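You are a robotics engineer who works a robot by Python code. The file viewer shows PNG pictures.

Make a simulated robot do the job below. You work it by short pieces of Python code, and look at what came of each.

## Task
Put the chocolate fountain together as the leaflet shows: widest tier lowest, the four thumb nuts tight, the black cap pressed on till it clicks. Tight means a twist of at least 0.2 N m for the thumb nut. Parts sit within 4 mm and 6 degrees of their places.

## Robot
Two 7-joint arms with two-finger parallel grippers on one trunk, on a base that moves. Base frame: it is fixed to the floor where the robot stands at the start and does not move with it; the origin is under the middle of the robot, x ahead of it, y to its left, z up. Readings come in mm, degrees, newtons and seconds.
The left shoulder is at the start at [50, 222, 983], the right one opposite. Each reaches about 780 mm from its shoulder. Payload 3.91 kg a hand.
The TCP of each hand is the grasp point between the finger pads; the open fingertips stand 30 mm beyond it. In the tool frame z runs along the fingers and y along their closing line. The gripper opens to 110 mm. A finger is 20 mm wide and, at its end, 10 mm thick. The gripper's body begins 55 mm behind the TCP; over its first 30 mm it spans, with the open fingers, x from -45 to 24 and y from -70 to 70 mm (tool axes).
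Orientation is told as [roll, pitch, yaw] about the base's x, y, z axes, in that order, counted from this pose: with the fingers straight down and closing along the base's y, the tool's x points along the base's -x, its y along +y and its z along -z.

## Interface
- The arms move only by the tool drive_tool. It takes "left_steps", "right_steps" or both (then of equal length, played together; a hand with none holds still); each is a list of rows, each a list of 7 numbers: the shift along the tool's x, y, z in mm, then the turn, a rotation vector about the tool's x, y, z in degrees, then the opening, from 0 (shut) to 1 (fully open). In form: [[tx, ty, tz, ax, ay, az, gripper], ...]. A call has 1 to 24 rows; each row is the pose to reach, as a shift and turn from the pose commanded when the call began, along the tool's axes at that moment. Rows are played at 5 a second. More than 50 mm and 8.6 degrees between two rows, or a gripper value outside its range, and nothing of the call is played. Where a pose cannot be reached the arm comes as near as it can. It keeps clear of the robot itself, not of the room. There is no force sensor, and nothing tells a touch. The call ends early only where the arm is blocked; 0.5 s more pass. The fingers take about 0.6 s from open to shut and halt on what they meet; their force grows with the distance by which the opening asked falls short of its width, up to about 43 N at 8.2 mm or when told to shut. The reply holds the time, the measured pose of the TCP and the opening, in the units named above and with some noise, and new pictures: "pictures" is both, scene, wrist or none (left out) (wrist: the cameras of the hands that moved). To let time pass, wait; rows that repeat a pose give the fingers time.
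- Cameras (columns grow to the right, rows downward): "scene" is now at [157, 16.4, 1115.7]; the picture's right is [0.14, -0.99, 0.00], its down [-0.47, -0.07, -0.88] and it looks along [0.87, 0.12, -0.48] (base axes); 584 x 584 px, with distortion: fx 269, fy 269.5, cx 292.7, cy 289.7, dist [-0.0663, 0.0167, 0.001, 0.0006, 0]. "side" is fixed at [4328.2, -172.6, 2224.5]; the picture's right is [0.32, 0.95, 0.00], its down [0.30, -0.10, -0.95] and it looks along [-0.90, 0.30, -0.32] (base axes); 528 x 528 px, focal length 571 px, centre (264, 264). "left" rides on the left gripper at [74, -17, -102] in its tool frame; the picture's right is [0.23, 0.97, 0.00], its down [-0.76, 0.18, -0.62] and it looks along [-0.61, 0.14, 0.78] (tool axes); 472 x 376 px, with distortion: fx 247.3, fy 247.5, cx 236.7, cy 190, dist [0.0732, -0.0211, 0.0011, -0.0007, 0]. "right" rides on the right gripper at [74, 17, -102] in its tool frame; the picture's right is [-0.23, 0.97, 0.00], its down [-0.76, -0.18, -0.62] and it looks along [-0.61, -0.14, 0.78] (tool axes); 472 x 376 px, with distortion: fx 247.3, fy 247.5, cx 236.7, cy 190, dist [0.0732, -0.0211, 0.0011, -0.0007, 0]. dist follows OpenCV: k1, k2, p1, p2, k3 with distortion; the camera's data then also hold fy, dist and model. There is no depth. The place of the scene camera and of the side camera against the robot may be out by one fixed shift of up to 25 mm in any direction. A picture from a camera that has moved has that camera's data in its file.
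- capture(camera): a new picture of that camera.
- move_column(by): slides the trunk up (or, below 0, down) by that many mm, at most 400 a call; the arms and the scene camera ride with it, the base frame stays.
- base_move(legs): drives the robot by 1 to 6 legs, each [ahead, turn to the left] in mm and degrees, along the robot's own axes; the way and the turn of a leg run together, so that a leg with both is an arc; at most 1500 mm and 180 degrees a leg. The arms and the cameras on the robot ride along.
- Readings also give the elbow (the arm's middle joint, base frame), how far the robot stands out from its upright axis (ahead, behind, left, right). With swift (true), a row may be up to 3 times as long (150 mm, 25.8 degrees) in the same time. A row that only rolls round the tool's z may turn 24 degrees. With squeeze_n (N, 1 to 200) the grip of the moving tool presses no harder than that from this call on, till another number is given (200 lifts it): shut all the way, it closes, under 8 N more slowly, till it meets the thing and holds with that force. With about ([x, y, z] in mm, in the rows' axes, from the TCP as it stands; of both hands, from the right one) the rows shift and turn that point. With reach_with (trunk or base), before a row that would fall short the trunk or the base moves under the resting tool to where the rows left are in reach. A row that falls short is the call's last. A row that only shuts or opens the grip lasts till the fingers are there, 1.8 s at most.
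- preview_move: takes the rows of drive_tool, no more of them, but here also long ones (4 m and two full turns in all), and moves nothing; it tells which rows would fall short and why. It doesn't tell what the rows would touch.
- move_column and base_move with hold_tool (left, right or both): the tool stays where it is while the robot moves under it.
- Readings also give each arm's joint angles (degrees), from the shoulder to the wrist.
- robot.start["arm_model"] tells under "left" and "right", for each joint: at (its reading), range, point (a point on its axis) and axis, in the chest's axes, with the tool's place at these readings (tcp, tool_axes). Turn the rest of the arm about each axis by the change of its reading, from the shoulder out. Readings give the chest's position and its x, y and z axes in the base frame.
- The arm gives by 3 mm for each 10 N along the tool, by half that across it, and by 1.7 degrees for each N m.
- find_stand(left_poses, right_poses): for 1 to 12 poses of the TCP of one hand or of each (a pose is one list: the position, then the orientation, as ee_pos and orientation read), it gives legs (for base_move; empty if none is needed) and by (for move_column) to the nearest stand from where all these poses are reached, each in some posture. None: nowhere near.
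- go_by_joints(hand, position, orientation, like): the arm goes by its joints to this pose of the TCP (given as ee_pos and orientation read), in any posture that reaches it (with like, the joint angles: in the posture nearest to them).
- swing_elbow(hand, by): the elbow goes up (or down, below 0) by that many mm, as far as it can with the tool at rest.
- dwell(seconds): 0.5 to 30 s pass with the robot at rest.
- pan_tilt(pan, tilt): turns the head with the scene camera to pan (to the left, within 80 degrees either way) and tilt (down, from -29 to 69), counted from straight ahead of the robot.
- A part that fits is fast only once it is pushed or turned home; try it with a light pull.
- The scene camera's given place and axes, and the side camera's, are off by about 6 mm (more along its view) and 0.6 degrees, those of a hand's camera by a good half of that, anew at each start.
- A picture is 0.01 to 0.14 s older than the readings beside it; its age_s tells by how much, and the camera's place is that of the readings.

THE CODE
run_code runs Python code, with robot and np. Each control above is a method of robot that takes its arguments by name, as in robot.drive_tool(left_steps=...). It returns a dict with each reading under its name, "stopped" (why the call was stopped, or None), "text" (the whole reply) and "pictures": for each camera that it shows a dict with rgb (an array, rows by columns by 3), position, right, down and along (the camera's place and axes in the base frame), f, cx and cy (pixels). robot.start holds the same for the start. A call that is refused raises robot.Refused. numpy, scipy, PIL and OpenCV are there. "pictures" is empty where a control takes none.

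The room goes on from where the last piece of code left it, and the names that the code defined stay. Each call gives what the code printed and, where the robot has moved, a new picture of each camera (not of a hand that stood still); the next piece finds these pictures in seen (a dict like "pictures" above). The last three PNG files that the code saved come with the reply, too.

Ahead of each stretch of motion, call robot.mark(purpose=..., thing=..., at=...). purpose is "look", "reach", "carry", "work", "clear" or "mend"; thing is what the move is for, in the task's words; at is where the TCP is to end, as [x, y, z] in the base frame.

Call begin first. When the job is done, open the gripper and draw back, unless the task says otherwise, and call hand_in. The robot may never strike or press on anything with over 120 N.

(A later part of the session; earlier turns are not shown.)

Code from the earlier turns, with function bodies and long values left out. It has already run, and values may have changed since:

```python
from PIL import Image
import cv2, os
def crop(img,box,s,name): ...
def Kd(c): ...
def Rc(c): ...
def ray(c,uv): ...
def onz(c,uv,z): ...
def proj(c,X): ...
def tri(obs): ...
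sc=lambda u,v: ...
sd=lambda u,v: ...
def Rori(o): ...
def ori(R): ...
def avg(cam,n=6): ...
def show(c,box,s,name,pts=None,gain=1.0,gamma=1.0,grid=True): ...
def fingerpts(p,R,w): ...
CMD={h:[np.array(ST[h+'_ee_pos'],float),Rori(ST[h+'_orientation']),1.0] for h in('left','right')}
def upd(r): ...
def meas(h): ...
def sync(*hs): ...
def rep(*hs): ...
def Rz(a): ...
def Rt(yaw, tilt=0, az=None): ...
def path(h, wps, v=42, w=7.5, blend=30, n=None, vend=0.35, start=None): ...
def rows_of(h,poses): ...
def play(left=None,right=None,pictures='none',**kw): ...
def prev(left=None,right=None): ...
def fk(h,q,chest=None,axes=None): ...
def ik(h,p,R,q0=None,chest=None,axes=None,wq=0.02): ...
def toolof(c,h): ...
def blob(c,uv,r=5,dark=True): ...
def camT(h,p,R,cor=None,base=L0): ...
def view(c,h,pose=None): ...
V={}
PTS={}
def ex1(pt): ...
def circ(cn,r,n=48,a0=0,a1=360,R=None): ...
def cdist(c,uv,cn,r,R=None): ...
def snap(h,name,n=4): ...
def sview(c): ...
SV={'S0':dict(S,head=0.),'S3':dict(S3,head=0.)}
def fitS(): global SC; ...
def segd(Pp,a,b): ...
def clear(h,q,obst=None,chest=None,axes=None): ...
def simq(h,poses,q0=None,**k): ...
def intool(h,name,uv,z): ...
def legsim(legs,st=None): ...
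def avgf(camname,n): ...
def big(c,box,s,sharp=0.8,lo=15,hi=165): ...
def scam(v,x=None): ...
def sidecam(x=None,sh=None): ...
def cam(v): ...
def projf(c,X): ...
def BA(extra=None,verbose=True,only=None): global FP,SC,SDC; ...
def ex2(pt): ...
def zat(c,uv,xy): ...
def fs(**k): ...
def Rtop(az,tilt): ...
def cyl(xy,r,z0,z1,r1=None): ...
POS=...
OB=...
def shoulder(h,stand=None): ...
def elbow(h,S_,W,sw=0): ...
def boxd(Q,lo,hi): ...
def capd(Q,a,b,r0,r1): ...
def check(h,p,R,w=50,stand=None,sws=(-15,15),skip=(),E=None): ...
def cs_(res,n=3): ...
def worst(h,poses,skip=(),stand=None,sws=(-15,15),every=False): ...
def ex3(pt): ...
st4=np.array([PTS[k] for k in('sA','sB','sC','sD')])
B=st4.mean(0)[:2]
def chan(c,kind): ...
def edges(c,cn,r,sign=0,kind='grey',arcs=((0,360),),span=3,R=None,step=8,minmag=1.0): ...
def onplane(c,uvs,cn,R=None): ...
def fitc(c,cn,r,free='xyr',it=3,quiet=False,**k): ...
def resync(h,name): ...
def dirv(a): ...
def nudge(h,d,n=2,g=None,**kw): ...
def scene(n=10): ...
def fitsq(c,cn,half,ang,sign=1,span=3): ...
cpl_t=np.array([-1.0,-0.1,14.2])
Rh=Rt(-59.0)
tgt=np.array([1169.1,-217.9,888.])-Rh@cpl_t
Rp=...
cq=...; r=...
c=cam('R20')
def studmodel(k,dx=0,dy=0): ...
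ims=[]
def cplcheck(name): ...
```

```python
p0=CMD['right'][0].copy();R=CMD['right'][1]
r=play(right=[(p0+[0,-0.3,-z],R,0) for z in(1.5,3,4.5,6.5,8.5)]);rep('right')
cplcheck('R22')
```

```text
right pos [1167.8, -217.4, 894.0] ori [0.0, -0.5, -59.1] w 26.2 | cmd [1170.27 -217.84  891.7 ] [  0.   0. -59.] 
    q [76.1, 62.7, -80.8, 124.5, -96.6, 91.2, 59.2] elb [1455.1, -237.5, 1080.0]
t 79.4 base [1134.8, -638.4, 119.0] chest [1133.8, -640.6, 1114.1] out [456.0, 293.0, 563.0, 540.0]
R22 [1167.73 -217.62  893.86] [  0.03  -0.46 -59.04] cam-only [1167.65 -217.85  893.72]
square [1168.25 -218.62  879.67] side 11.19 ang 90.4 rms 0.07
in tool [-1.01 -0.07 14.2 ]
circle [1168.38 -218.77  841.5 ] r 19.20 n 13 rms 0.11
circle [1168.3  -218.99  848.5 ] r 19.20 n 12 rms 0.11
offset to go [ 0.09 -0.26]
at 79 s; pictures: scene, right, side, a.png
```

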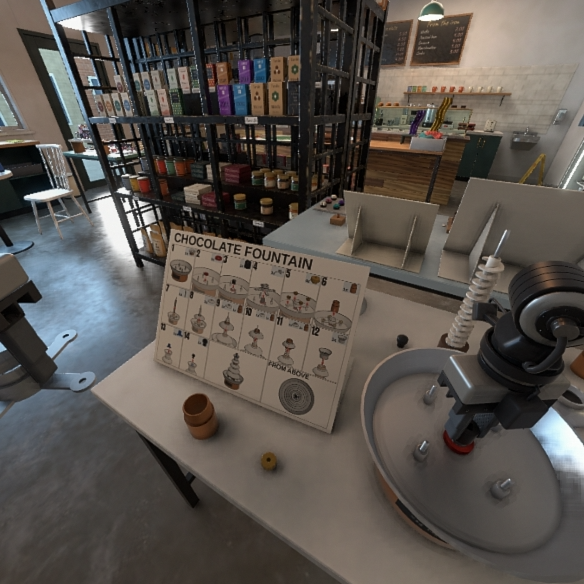

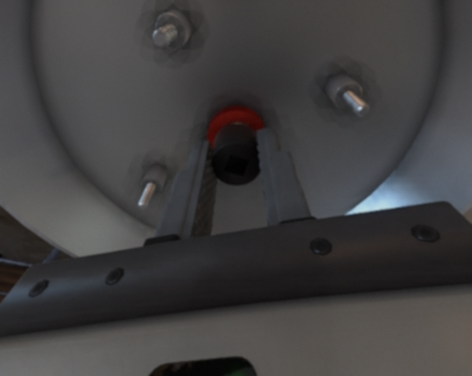

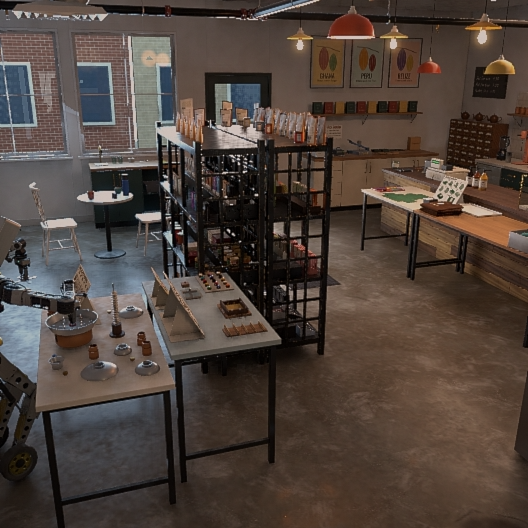

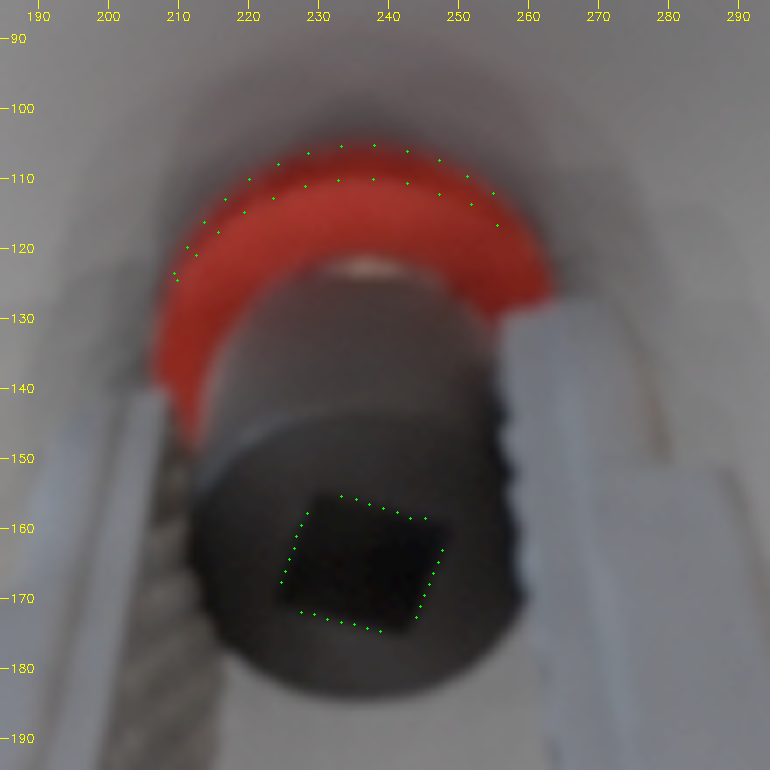

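```python
c=cam('R19');v=V['R19']
for r_ in(13.5,13.75):
    cb_,_,E=fitc(c,[1276.8,38,741.5],r_,sign=1,free='xy',arcs=((30,125),),span=2);print(r_,'bottom in tool',v['R'].T@(cb_-v['p']))
ct_,rt,E=fitc(cam('R18'),[1277.5,37.5,764.8],13.6,sign=1,free='xyr',arcs=((170,365),),span=3);cb_,_,E=fitc(cam('R18'),[*ct_[:2],741.5],rt,sign=1,free='xy',arcs=((30,135),),span=2)
s=scene(16);v=V['R22'];cb=v['p']+v['R']@[-0.2,-0.07,36.2];print(cb)
a1,_,E1=fitc(s,[*B,841.5],19.2,kind='red',sign=-1,free='xy',arcs=((170,290),),span=2)
a2,_,E2=fitc(s,[*B,848.5],19.2,kind='red',sign=-1,free='xy',arcs=((170,330),),span=2)
show(s,(436,410,490,460),18,'b.png',np.r_[proj(s,circ(cb,13.6)),proj(s,circ([*B,848.5],19.2)),proj(s,circ([*B,848.5],12.2))],gamma=.6)
```

```text
circle [1277.07   38.91  741.5 ] r 13.50 n 11 rms 0.04
13.5 bottom in tool [ 0.15  0.13 36.21]
circle [1277.01   38.64  741.5 ] r 13.75 n 11 rms 0.03
13.75 bottom in tool [-0.13  0.1  36.21]
circle [1277.85   38.36  764.8 ] r 13.64 n 24 rms 0.06
circle [1277.72   38.02  741.5 ] r 13.64 n 13 rms 0.06
[1167.94 -218.07  857.66]
circle [1168.41 -215.53  841.5 ] r 19.20 n 15 rms 1.26
circle [1166.9  -220.75  848.5 ] r 19.20 n 20 rms 1.08
at 79 s; pictures: b.png
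```

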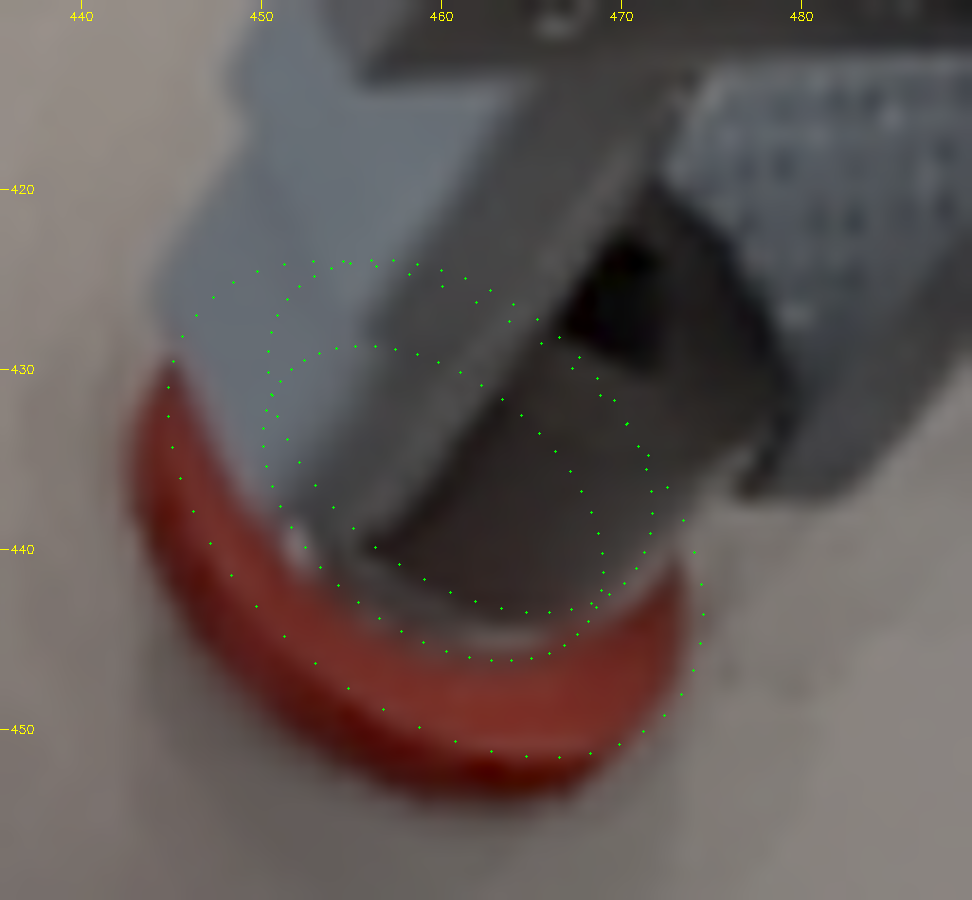

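```python
p0=CMD['right'][0].copy();R=CMD['right'][1];d=1.2*dirv(-59)
robot.mark(purpose='work',thing='black coupling',at=[1169,-218,884])
r=play(right=[(p0+[0,0,3],R,0),(p0+d+[0,0,4],R,0),(p0+d+[0,0,3],R,0),(p0+d+[0,0,1.5],R,0),(p0+d+[0,0,0],R,0),(p0+d+[0,0,-2],R,0)]);rep('right')
cpl_t=np.array([-0.1,-0.05,12.9])
cplcheck('R23')
```

```text
right pos [1169.3, -217.0, 890.1] ori [-0.1, -0.2, -59.0] w 26.2 | cmd [1170.89 -218.87  889.7 ] [  0.   0. -59.] 
    q [77.6, 63.1, -83.2, 124.8, -96.8, 89.8, 59.3] elb [1457.3, -234.3, 1084.3]
t 81.1 base [1134.7, -638.4, 119.0] chest [1133.9, -640.2, 1113.9] out [456.0, 293.0, 563.0, 540.0]
R23 [1168.05 -216.87  889.48] [ -0.11  -0.19 -58.97] cam-only [1166.79 -216.75  888.87]
square [1168.24 -217.04  876.58] side 10.91 ang 91.0 rms 0.37
in tool [-0.2  0.1 12.9]
circle [1168.1  -217.59  841.5 ] r 19.20 n 13 rms 0.08
circle [1168.16 -217.72  848.5 ] r 19.20 n 10 rms 0.08
offset to go [-0.11 -0.61]
at 81 s; pictures: scene, right, side, a.png
```

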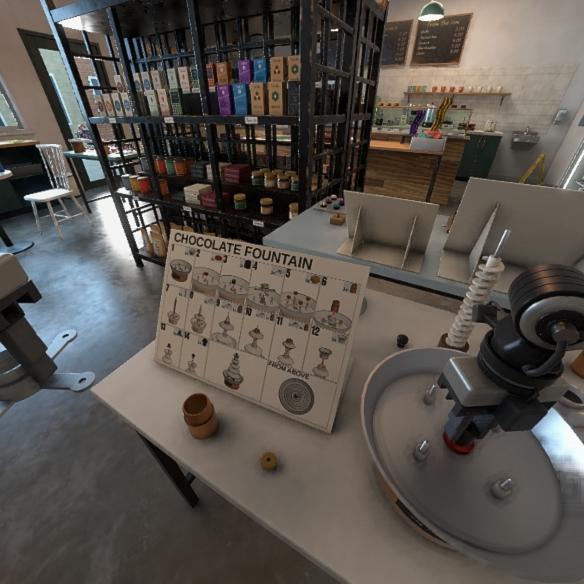

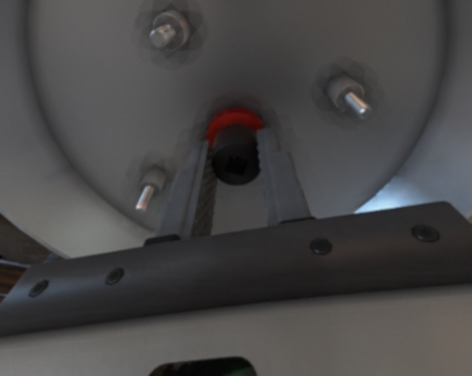

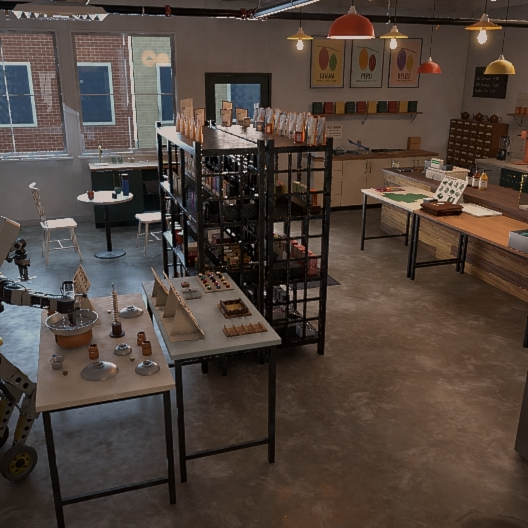

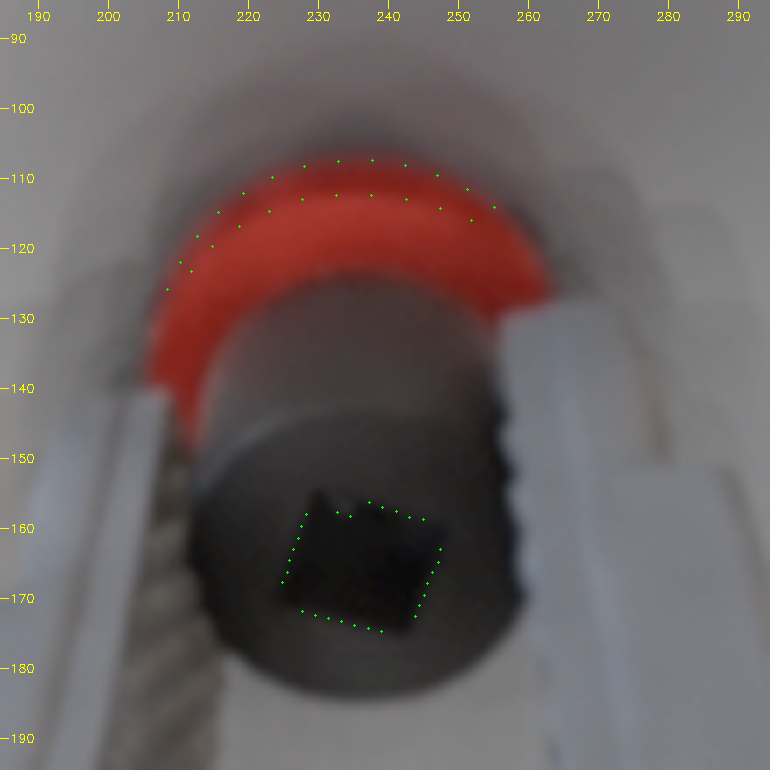

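```python
p0=CMD['right'][0].copy();R=CMD['right'][1]
r=play(right=[(p0+[0,0,-z],R,0) for z in(2.5,5,7.5,9)]);rep('right')
cplcheck('R24')
```

```text
right pos [1169.1, -217.5, 885.4] ori [0.0, 0.1, -59.1] w 26.2 | cmd [1170.89 -218.87  880.7 ] [  0.   0. -59.] 
    q [77.0, 63.2, -83.5, 124.9, -97.8, 89.1, 59.4] elb [1458.9, -233.9, 1081.6]
t 82.0 base [1134.8, -638.4, 119.0] chest [1134.0, -640.7, 1114.2] out [454.0, 293.0, 563.0, 540.0]
R24 [1169.13 -217.76  885.33] [  0.07   0.12 -59.04] cam-only [1169.17 -218.01  885.27]
square [1169.33 -217.84  872.43] side 10.94 ang 89.6 rms 0.83
in tool [-0.2   0.11 12.9 ]
circle [1168.62 -218.19  841.5 ] r 19.20 n 13 rms 0.11
circle [1168.63 -218.3   848.5 ] r 19.20 n 9 rms 0.06
offset to go [-0.7 -0.4]
at 82 s; pictures: scene, right, side, a.png
```

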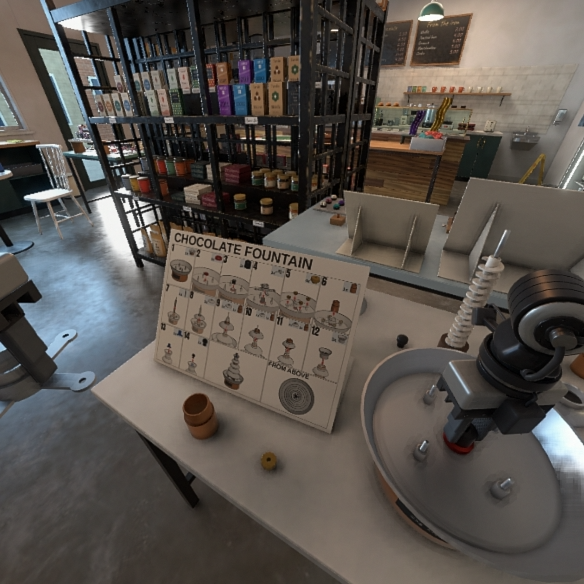

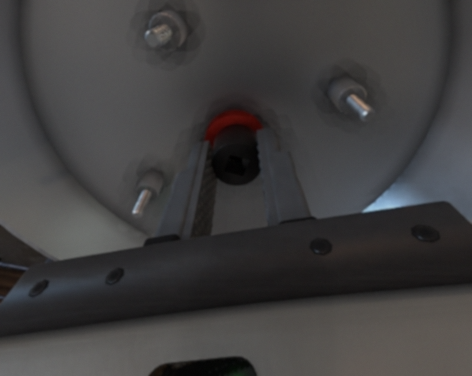

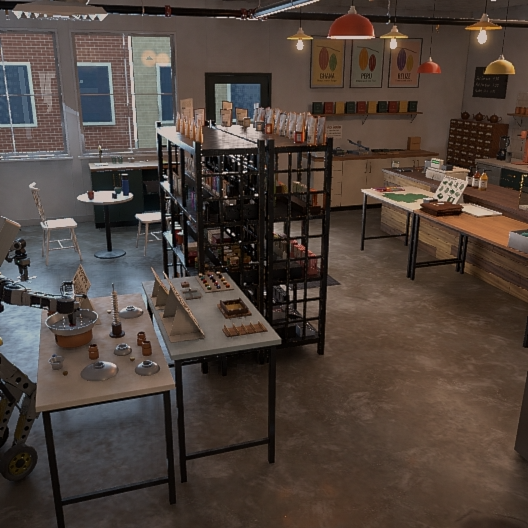

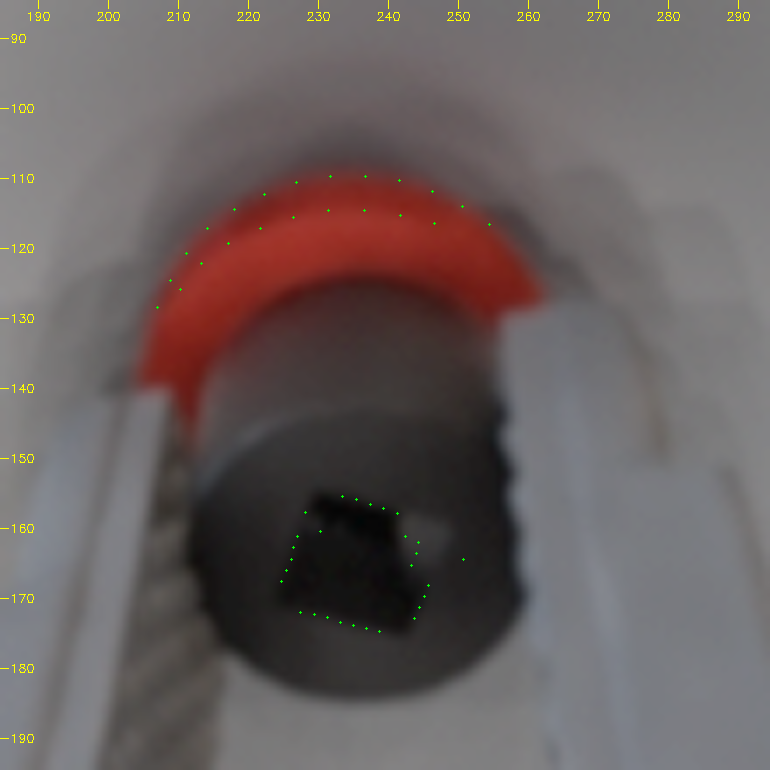

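```python
c6=cam('L6');b=blob(c6,(356.8,94.5),3.5);nD=onz(c6,b,755.8);print('nutD',b,nD);POS['nutD']=tuple(nD[:2])
del OB['coupl'];OB['nutD']=cyl(nD[:2],13,741,756)
p0=CMD['right'][0].copy();R=CMD['right'][1]
robot.mark(purpose='clear',thing='black coupling',at=[1169,-218,940])
r=play(right=[(p0+[0,0,4],R,0.0),(p0+[0,0,4],R,0.38)])
sync('left');resync('right','R24')
cl=snap('left','L7',10);vl=V['L7'];resync('left','L7');CMD['left'][2]=0
Rp=path('right',[([1169,-218,940],R,0.38),([1330,-240,985],Rt(-10),0.4),([1500,-268,930],Rt(50),0.4),([nD[0],nD[1],830],Rt(88),0.4)],v=42,w=7.8,blend=25)
Lp=path('left',[([1000,-330,1000],Rt(128),0),([B[0]-8,B[1]-5,965],Rt(135),0),([*B,930],Rt(135),0)],v=40,blend=25)
Lp=[tuple(CMD['left'])]*(len(Rp)-len(Lp))+Lp
print(len(Rp),min(np.linalg.norm(a[0]-b[0]) for a,b in zip(Lp,Rp)))
worst('right',Rp,sws=(-10,10));worst('left',Lp,sws=(-10,10));r=prev(Lp,Rp)
```

```text
nutD (np.float64(356.62), np.float64(93.97)) [1552.37 -271.42  755.8 ]
L7 [ 718.08 -478.18 1025.2 ] [ -0.13  -0.16 119.07] cam-only [ 718.76 -477.36 1024.3 ]
22 399.54601957169615
d 255..343 pitch 104 | studs:fing 30@0 crown:fing 37@20 bowl:fing 41@0 nutD:fing 45@21 big:fing 87@21
d 306..548 pitch 108 | studs:fing 48@21 bowl:fing 62@21 auger:body 141@21 leaf:fing 153@17 leaf:body 153@21
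PREVIEW left hand would fall short: row 20, 21, 22 (row 20: joint 2 at its end (1 is at the shoulder); short by 7.0 mm and 0.0 degrees; no clear posture reaches the last pose from here; with reach_with the robot looks for a place from which the rows are in reach)
at 83 s; pictures: scene, right, side
```

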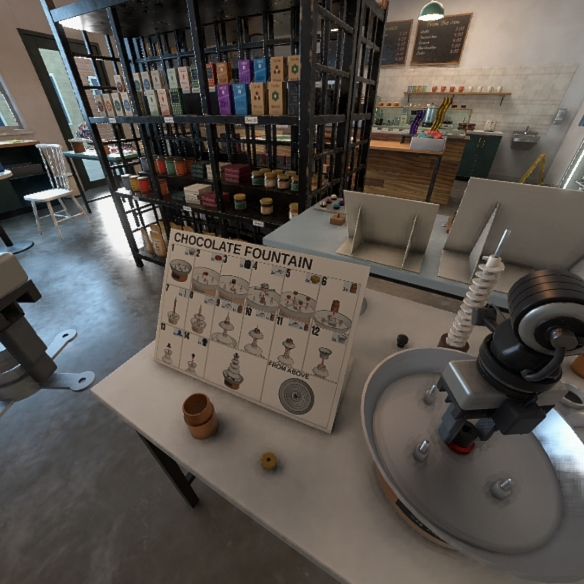

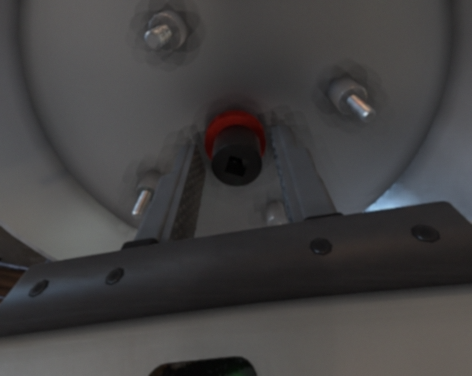

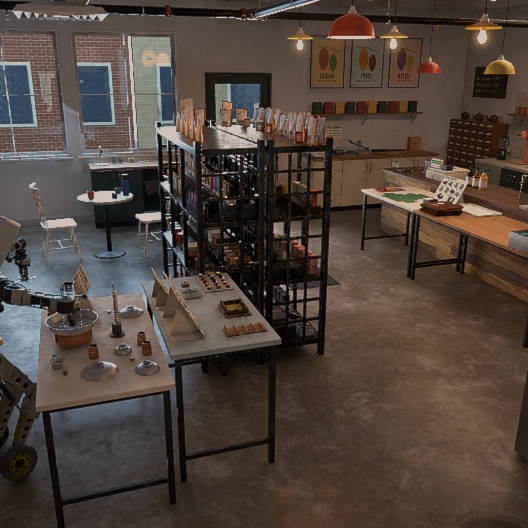

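```python
R=CMD['right'][1];CMD['right'][2]=0.38
r=play(right=path('right',[([1169,-218,915],R,0.38),([1172,-218,960],Rt(-45),0.4)],v=35,w=7.8,blend=10))
robot.mark(purpose='carry',thing='tower foot',at=[1169,-218,930])
r=upd(robot.base_move(legs=[[0,-22]]));sync();rep()
cl=snap('left','L8',4);resync('left','L8');cr=snap('right','R25',4);resync('right','R25')
y0=ori(CMD['right'][1])[2]
Rp=path('right',[([1440,-268,950],Rt(y0+70),0.4),([1530,-270,890],Rt(y0+125),0.4),([nD[0],nD[1],830],Rt(y0+150),0.4)],v=42,w=7.9,blend=25)
Lp=path('left',[([1020,-290,995],Rt(120),0),([B[0]-8,B[1]-5,965],Rt(135),0),([*B,930],Rt(135),0)],v=36,blend=25)
Lp=[tuple(CMD['left'])]*(len(Rp)-len(Lp))+Lp
print(len(Rp),min(np.linalg.norm(a[0]-b[0]) for a,b in zip(Lp,Rp)))
worst('right',Rp,sws=(-10,10));worst('left',Lp,sws=(-10,10));r=prev(Lp,Rp)
```

```text
left pos [808.3, -334.9, 1025.3] ori [-0.1, -0.2, 97.2] w 49.6 | cmd [ 808.3 -334.9 1025.3] [-0.1 -0.2 97.2] 
    q [94.1, 70.7, -73.0, 122.5, 102.7, -106.5, 54.0] elb [622.3, -537.9, 1128.7]
right pos [1326.6, -262.4, 959.4] ori [0.0, -0.1, -67.2] w 43.3 | cmd [1326.6 -262.4  959.4] [  0.   -0.1 -67.2] 
    q [84.9, 63.4, -76.5, 125.3, -86.6, 98.6, 46.1] elb [1583.7, -383.7, 1104.4]
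t 86.1 base [1134.0, -641.5, 96.9] chest [1134.0, -639.9, 1114.0] out [453.0, 293.0, 563.0, 544.0]
L8 [ 808.68 -334.55 1025.  ] [-0.13 -0.08 97.15] cam-only [ 809.06 -334.2  1024.71]
R25 [1326.85 -262.64  958.92] [ -0.04  -0.06 -67.16] cam-only [1327.1  -262.87  958.45]
20 399.5460195716958
d 301..368 pitch 102 | crown:fing 38@19 nutD:fing 45@19 bowl:fing 48@1 big:fing 88@19 studs:fing 96@0
d 312..477 pitch 108 | studs:fing 48@19 bowl:fing 62@19 leaf:fing 139@13 auger:body 141@19 leaf:fore 150@19
PREVIEW every row is in reach
at 86 s; pictures: scene, right, left, side
```

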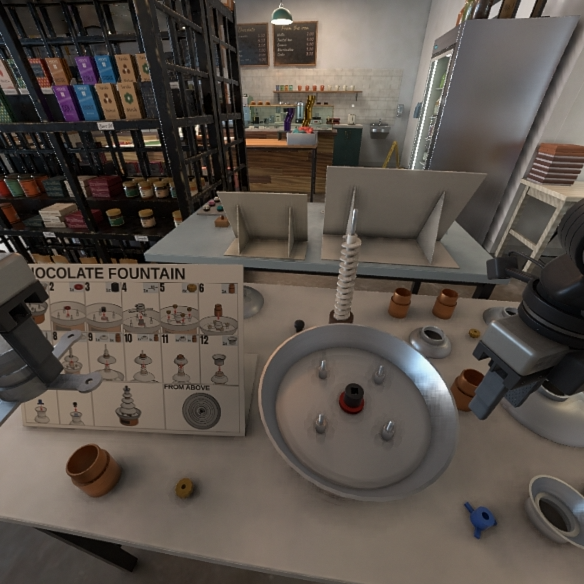

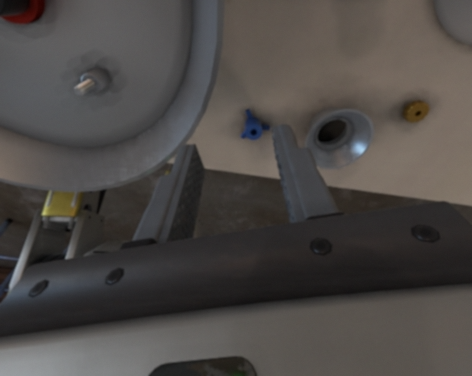

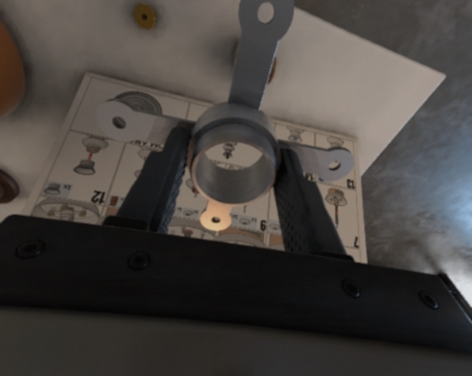

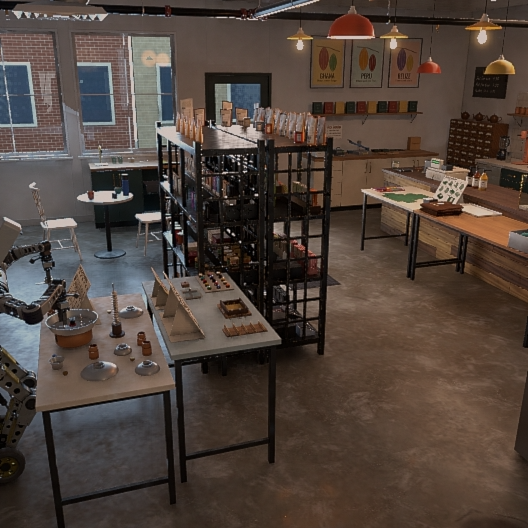

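```python
S8=avgf('scene',16);SV['S8']=sview(S8)
robot.mark(purpose='carry',thing='tower foot (right hand reaches for a thumb nut)',at=[1169,-218,930])
r=play(left=Lp,right=Rp);rep()
cl=snap('left','L9',16);cr=snap('right','R26',8);vl=V['L9']
H4=np.array([PTS['h%d'%i] for i in range(4)])
show(cl,(60,0,412,250),4,'a.png',np.concatenate([proj(cl,studmodel(k)) for k in range(4)]),gamma=.75)
show(cam('S8'),(380,270,584,560),4,'b.png',gamma=.8)
```

```text
left pos [1168.4, -219.8, 929.0] ori [0.0, -0.1, 134.8] w 49.6 | cmd [1169.22 -218.15  930.  ] [  0.   0. 135.] 
    q [89.5, -1.3, -88.4, 79.4, 89.0, -91.6, 118.4] elb [897.3, -321.0, 1111.4]
right pos [1551.7, -271.7, 829.2] ori [-0.1, 0.2, 82.8] w 43.3 | cmd [1552.37 -271.42  830.  ] [ 0.    0.   82.84] 
    q [64.7, 93.8, -84.6, 109.9, -95.4, 71.0, -148.7] elb [1643.5, -528.3, 1117.9]
t 90.6 base [1134.0, -641.5, 96.9] chest [1134.1, -639.9, 1114.0] out [467.0, 293.0, 293.0, 576.0]
L9 [1168.94 -219.73  928.72] [  0.01  -0.14 134.71] cam-only [1169.49 -219.66  928.43]
R26 [1551.41 -271.92  829.15] [-0.09  0.26 82.88] cam-only [1551.12 -272.14  829.1 ]
at 91 s; pictures: scene, right, left, side, a.png, b.png
```

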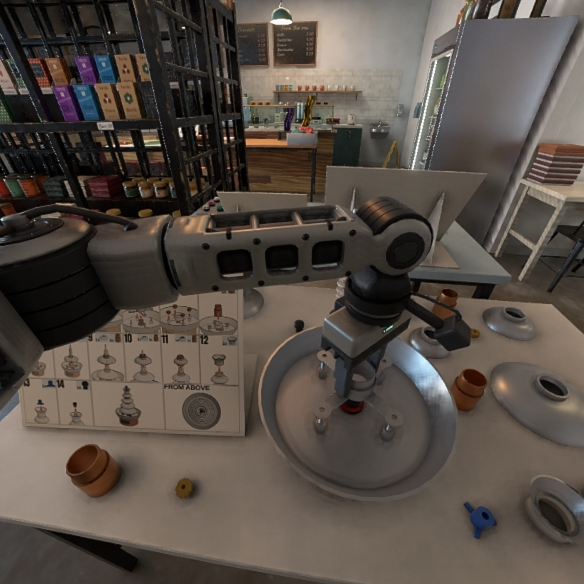

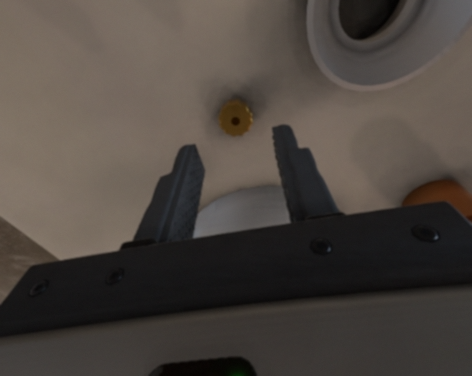

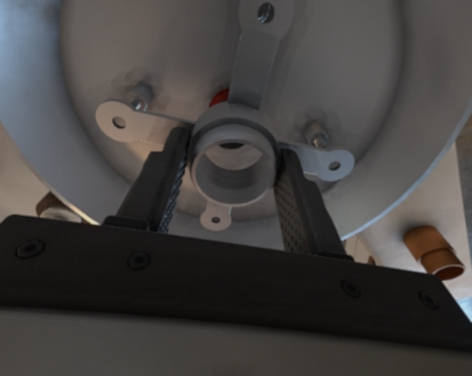

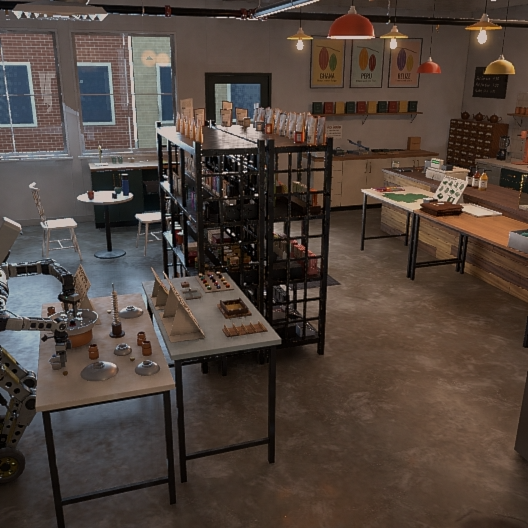

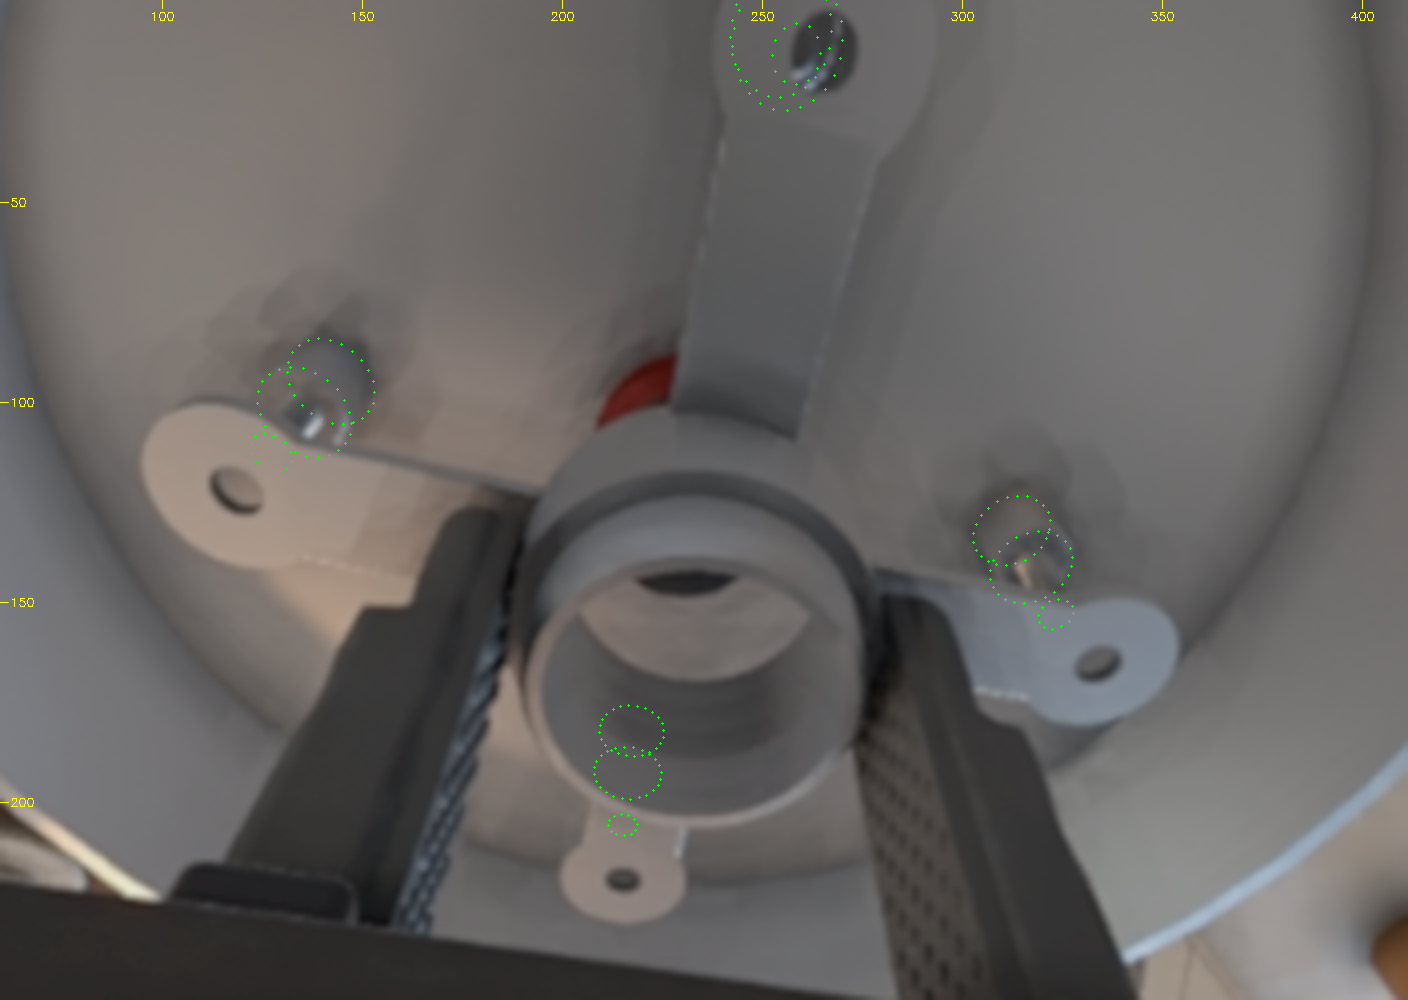

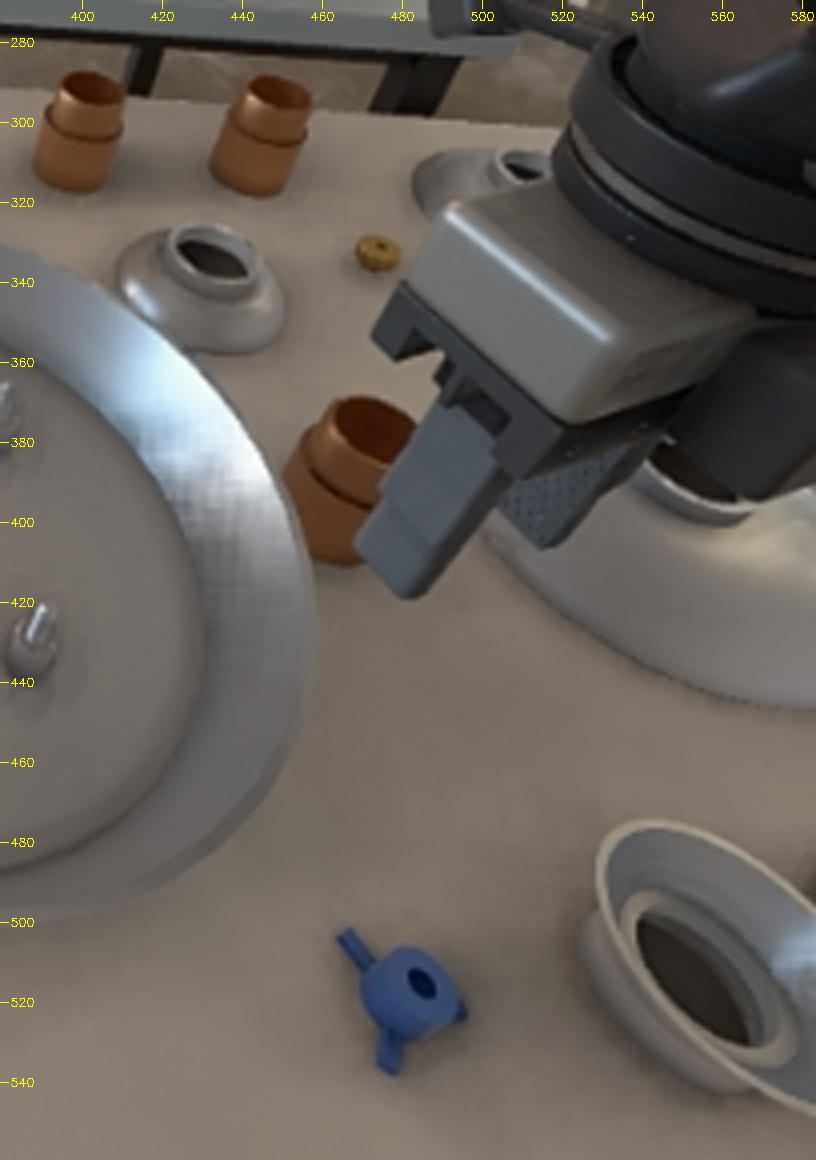

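```python
c3=cam('L3');v3=V['L3'];hs=[]
for uv in[(265.5,12),(118.5,122.2),(215.2,219.4),(333.7,165.2)]:
    X=onz(c3,uv,744.2);cn,rr,E=fitc(c3,X,3.7,sign=1,span=2,step=15);hs.append(v3['R'].T@(cn-v3['p']))
hs=np.array(hs);print(hs,hs.mean(0))
cl=cam('L9');vl=V['L9'];hw=vl['p']+hs@vl['R'].T;print(hw,hw.mean(0),np.degrees(np.arctan2(*(hw[1]-hw[3])[1::-1])),np.degrees(np.arctan2(*(hw[2]-hw[0])[1::-1])))
ims=[]
for k,u in((2,(132,105)),(1,(262,20)),(0,(321,145))):
    ims.append(show(cl,(u[0]-26,max(0,u[1]-26),u[0]+26,max(0,u[1]-26)+52),12,None,np.r_[proj(cl,np.r_[circ([*st4[k,:2],857],7.3,24),circ([*st4[k,:2],857],3.2,12),circ([*st4[k,:2],879],3.2,12)]),proj(cl,np.concatenate([circ(h,3.7,16) for h in hw]))],gamma=.9,gain=1.5))
Image.fromarray(np.hstack(ims)).save('a.png')
s=scene(16)
show(s,(305,340,415,450),10,'b.png',np.r_[np.concatenate([proj(s,np.r_[circ([*st4[k,:2],857],7.3,16),circ([*st4[k,:2],879],3.2,8)]) for k in range(4)]),proj(s,hw)],gamma=.8)
```

```text
circle [557.38 117.84 744.2 ] r 3.58 n 19 rms 0.07
circle [606.38  37.99 744.2 ] r 3.48 n 24 rms 0.03
circle [685.99  86.84 744.2 ] r 3.21 n 24 rms 0.05
circle [637.34 166.8  744.2 ] r 3.40 n 24 rms 0.03
[[ 67.2   -0.25  36.1 ]
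 [  0.69 -66.23  36.54]
 [-65.08   0.09  37.04]
 [  1.12  66.26  36.6 ]] [ 0.98 -0.03 36.57]
[[1216.34 -267.25  892.45]
 [1216.43 -173.57  892.17]
 [1123.03 -173.49  891.83]
 [1122.58 -267.08  892.12]] [1169.59 -220.35  892.14] 44.89567652644388 134.8611110791882
at 91 s; pictures: a.png, b.png
```

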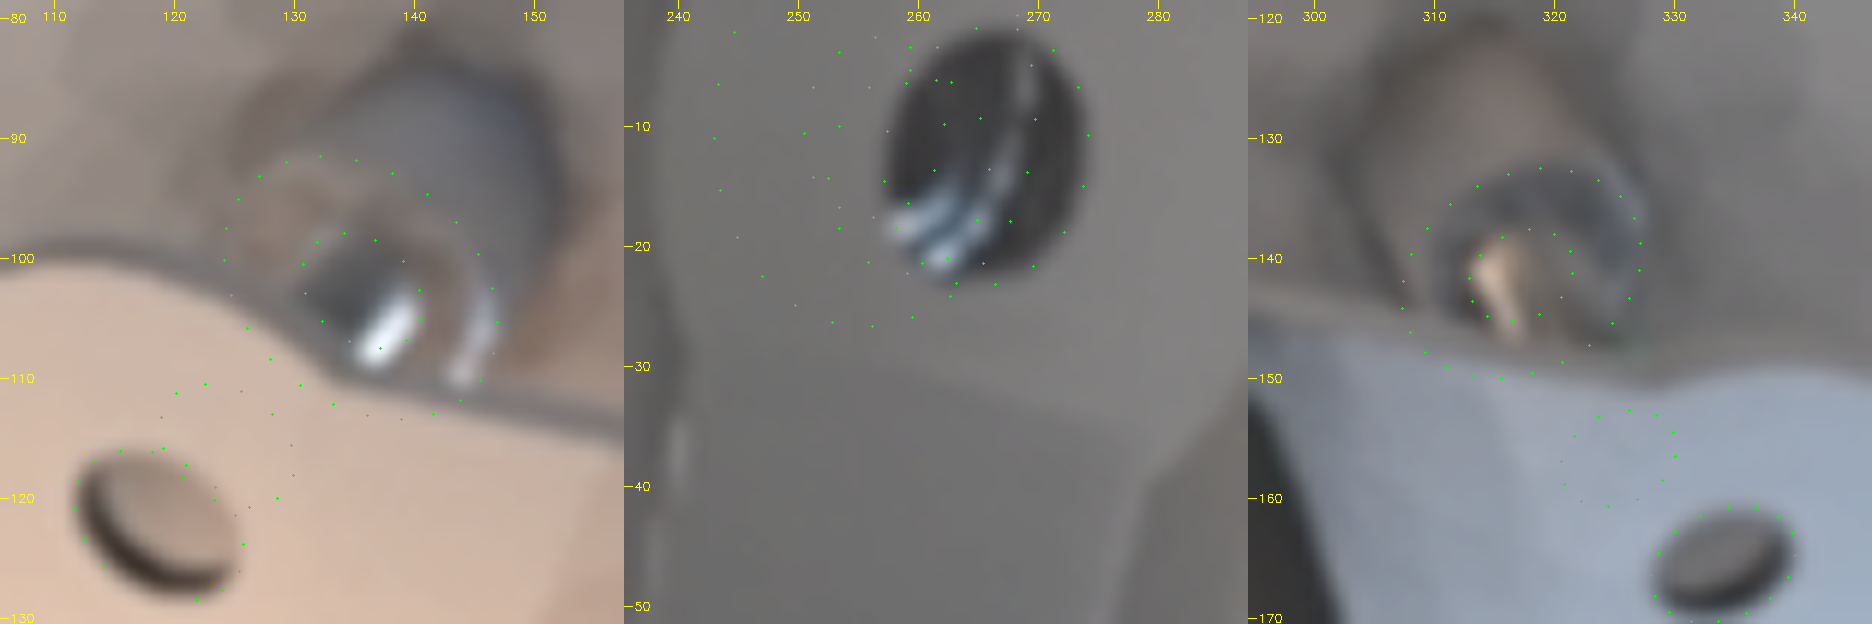

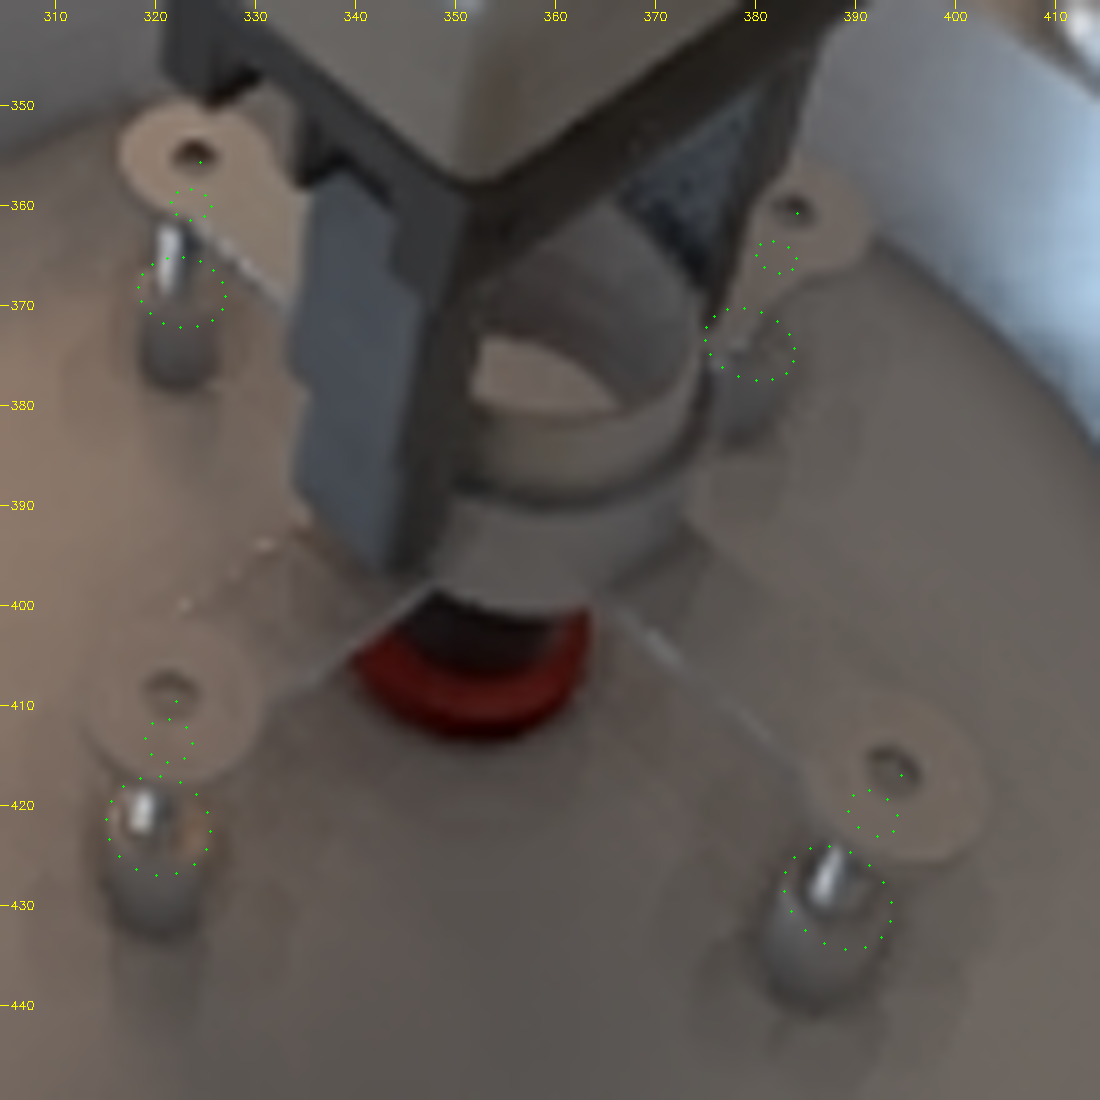

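```python
def nutpos(c,guess,z=755.8):
    u=proj(c,[[guess[0],guess[1],z]]);g=c['rgb'].astype(float).mean(2);y0,x0=int(u[1])-9,int(u[0])-9
    sub=cv2.GaussianBlur(g,(0,0),2)[y0:y0+19,x0:x0+19];j,i=np.unravel_index(sub.argmin(),sub.shape)
    X=onz(c,(x0+i,y0+j),z);return fitc(c,X,3.15,sign=1,span=2,step=15)[0]
nD=nutpos(cam('R26'),nD);resync('right','R26')
Rp=path('right',[([nD[0],nD[1],776.5],None,0.38)],v=22)
p0=CMD['left'][0].copy();R=Rz(0.1)@CMD['left'][1]
Lp=[(p0+[-0.3,1.9,-z],R,0) for z in(2,4,6)]
robot.mark(purpose='carry',thing='tower foot (right hand reaches for a thumb nut)',at=[1169,-218,896])
r=play(left=Lp,right=Rp);rep()
cr=snap('right','R27',6);n_=nutpos(cr,nD);print('nut in tool',V['R27']['R'].T@(n_-V['R27']['p']))
def spiderview(name):
    cl=snap('left',name,20);vl=V[name];hw=vl['p']+hs@vl['R'].T;print('holes',hw.mean(0),np.degrees(np.arctan2(*(hw[1]-hw[3])[1::-1])))
    ims=[]
    for k,u in((2,(128,112)),(1,(262,20)),(0,(325,153)),(3,(215,215))):
        y0=max(0,u[1]-22)
        ims.append(show(cl,(u[0]-20,y0,u[0]+20,y0+44),12,None,proj(cl,np.r_[circ([*st4[k,:2],857],7.3,24),circ([*st4[k,:2],879],3.1,16)]),gamma=.9,gain=1.5))
    Image.fromarray(np.hstack(ims)).save('a.png')
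    s=scene(16)
    show(s,(305,340,415,450),9,'b.png',np.r_[np.concatenate([proj(s,np.r_[circ([*st4[k,:2],857],7.3,16)]) for k in range(4)]),proj(s,hw)],gamma=.8)
    return cl,s,hw
cl,s,hw=spiderview('L10')
```

```text
circle [1552.58 -272.16  755.8 ] r 3.04 n 24 rms 0.01
left pos [1167.0, -217.8, 923.9] ori [0.0, -0.3, 135.2] w 49.6 | cmd [1168.92 -216.25  924.  ] [  0.    0.  135.1] 
    q [89.0, -1.5, -88.8, 78.7, 88.5, -91.2, 118.3] elb [899.4, -316.7, 1106.7]
right pos [1553.7, -272.3, 776.8] ori [0.1, -0.1, 82.6] w 42.2 | cmd [1552.58 -272.16  776.5 ] [-0.09  0.26 82.88] 
    q [59.5, 90.1, -88.5, 105.7, -98.5, 62.0, -148.0] elb [1641.1, -511.5, 1106.5]
t 91.8 base [1134.0, -641.5, 96.9] chest [1134.0, -639.9, 1114.0] out [470.0, 293.0, 293.0, 574.0]
R27 [1553.53 -271.77  777.16] [ 0.04 -0.1  82.71] cam-only [1553.37 -271.25  777.52]
circle [1552.97 -271.93  755.8 ] r 3.12 n 24 rms 0.02
nut in tool [ 0.26  0.53 21.36]
L10 [1167.78 -217.36  923.35] [  0.05  -0.22 135.18] cam-only [1168.55 -216.93  922.8 ]
holes [1168.38 -217.96  886.78] 45.364590925866935
at 92 s; pictures: scene, right, left, side, a.png, b.png
```

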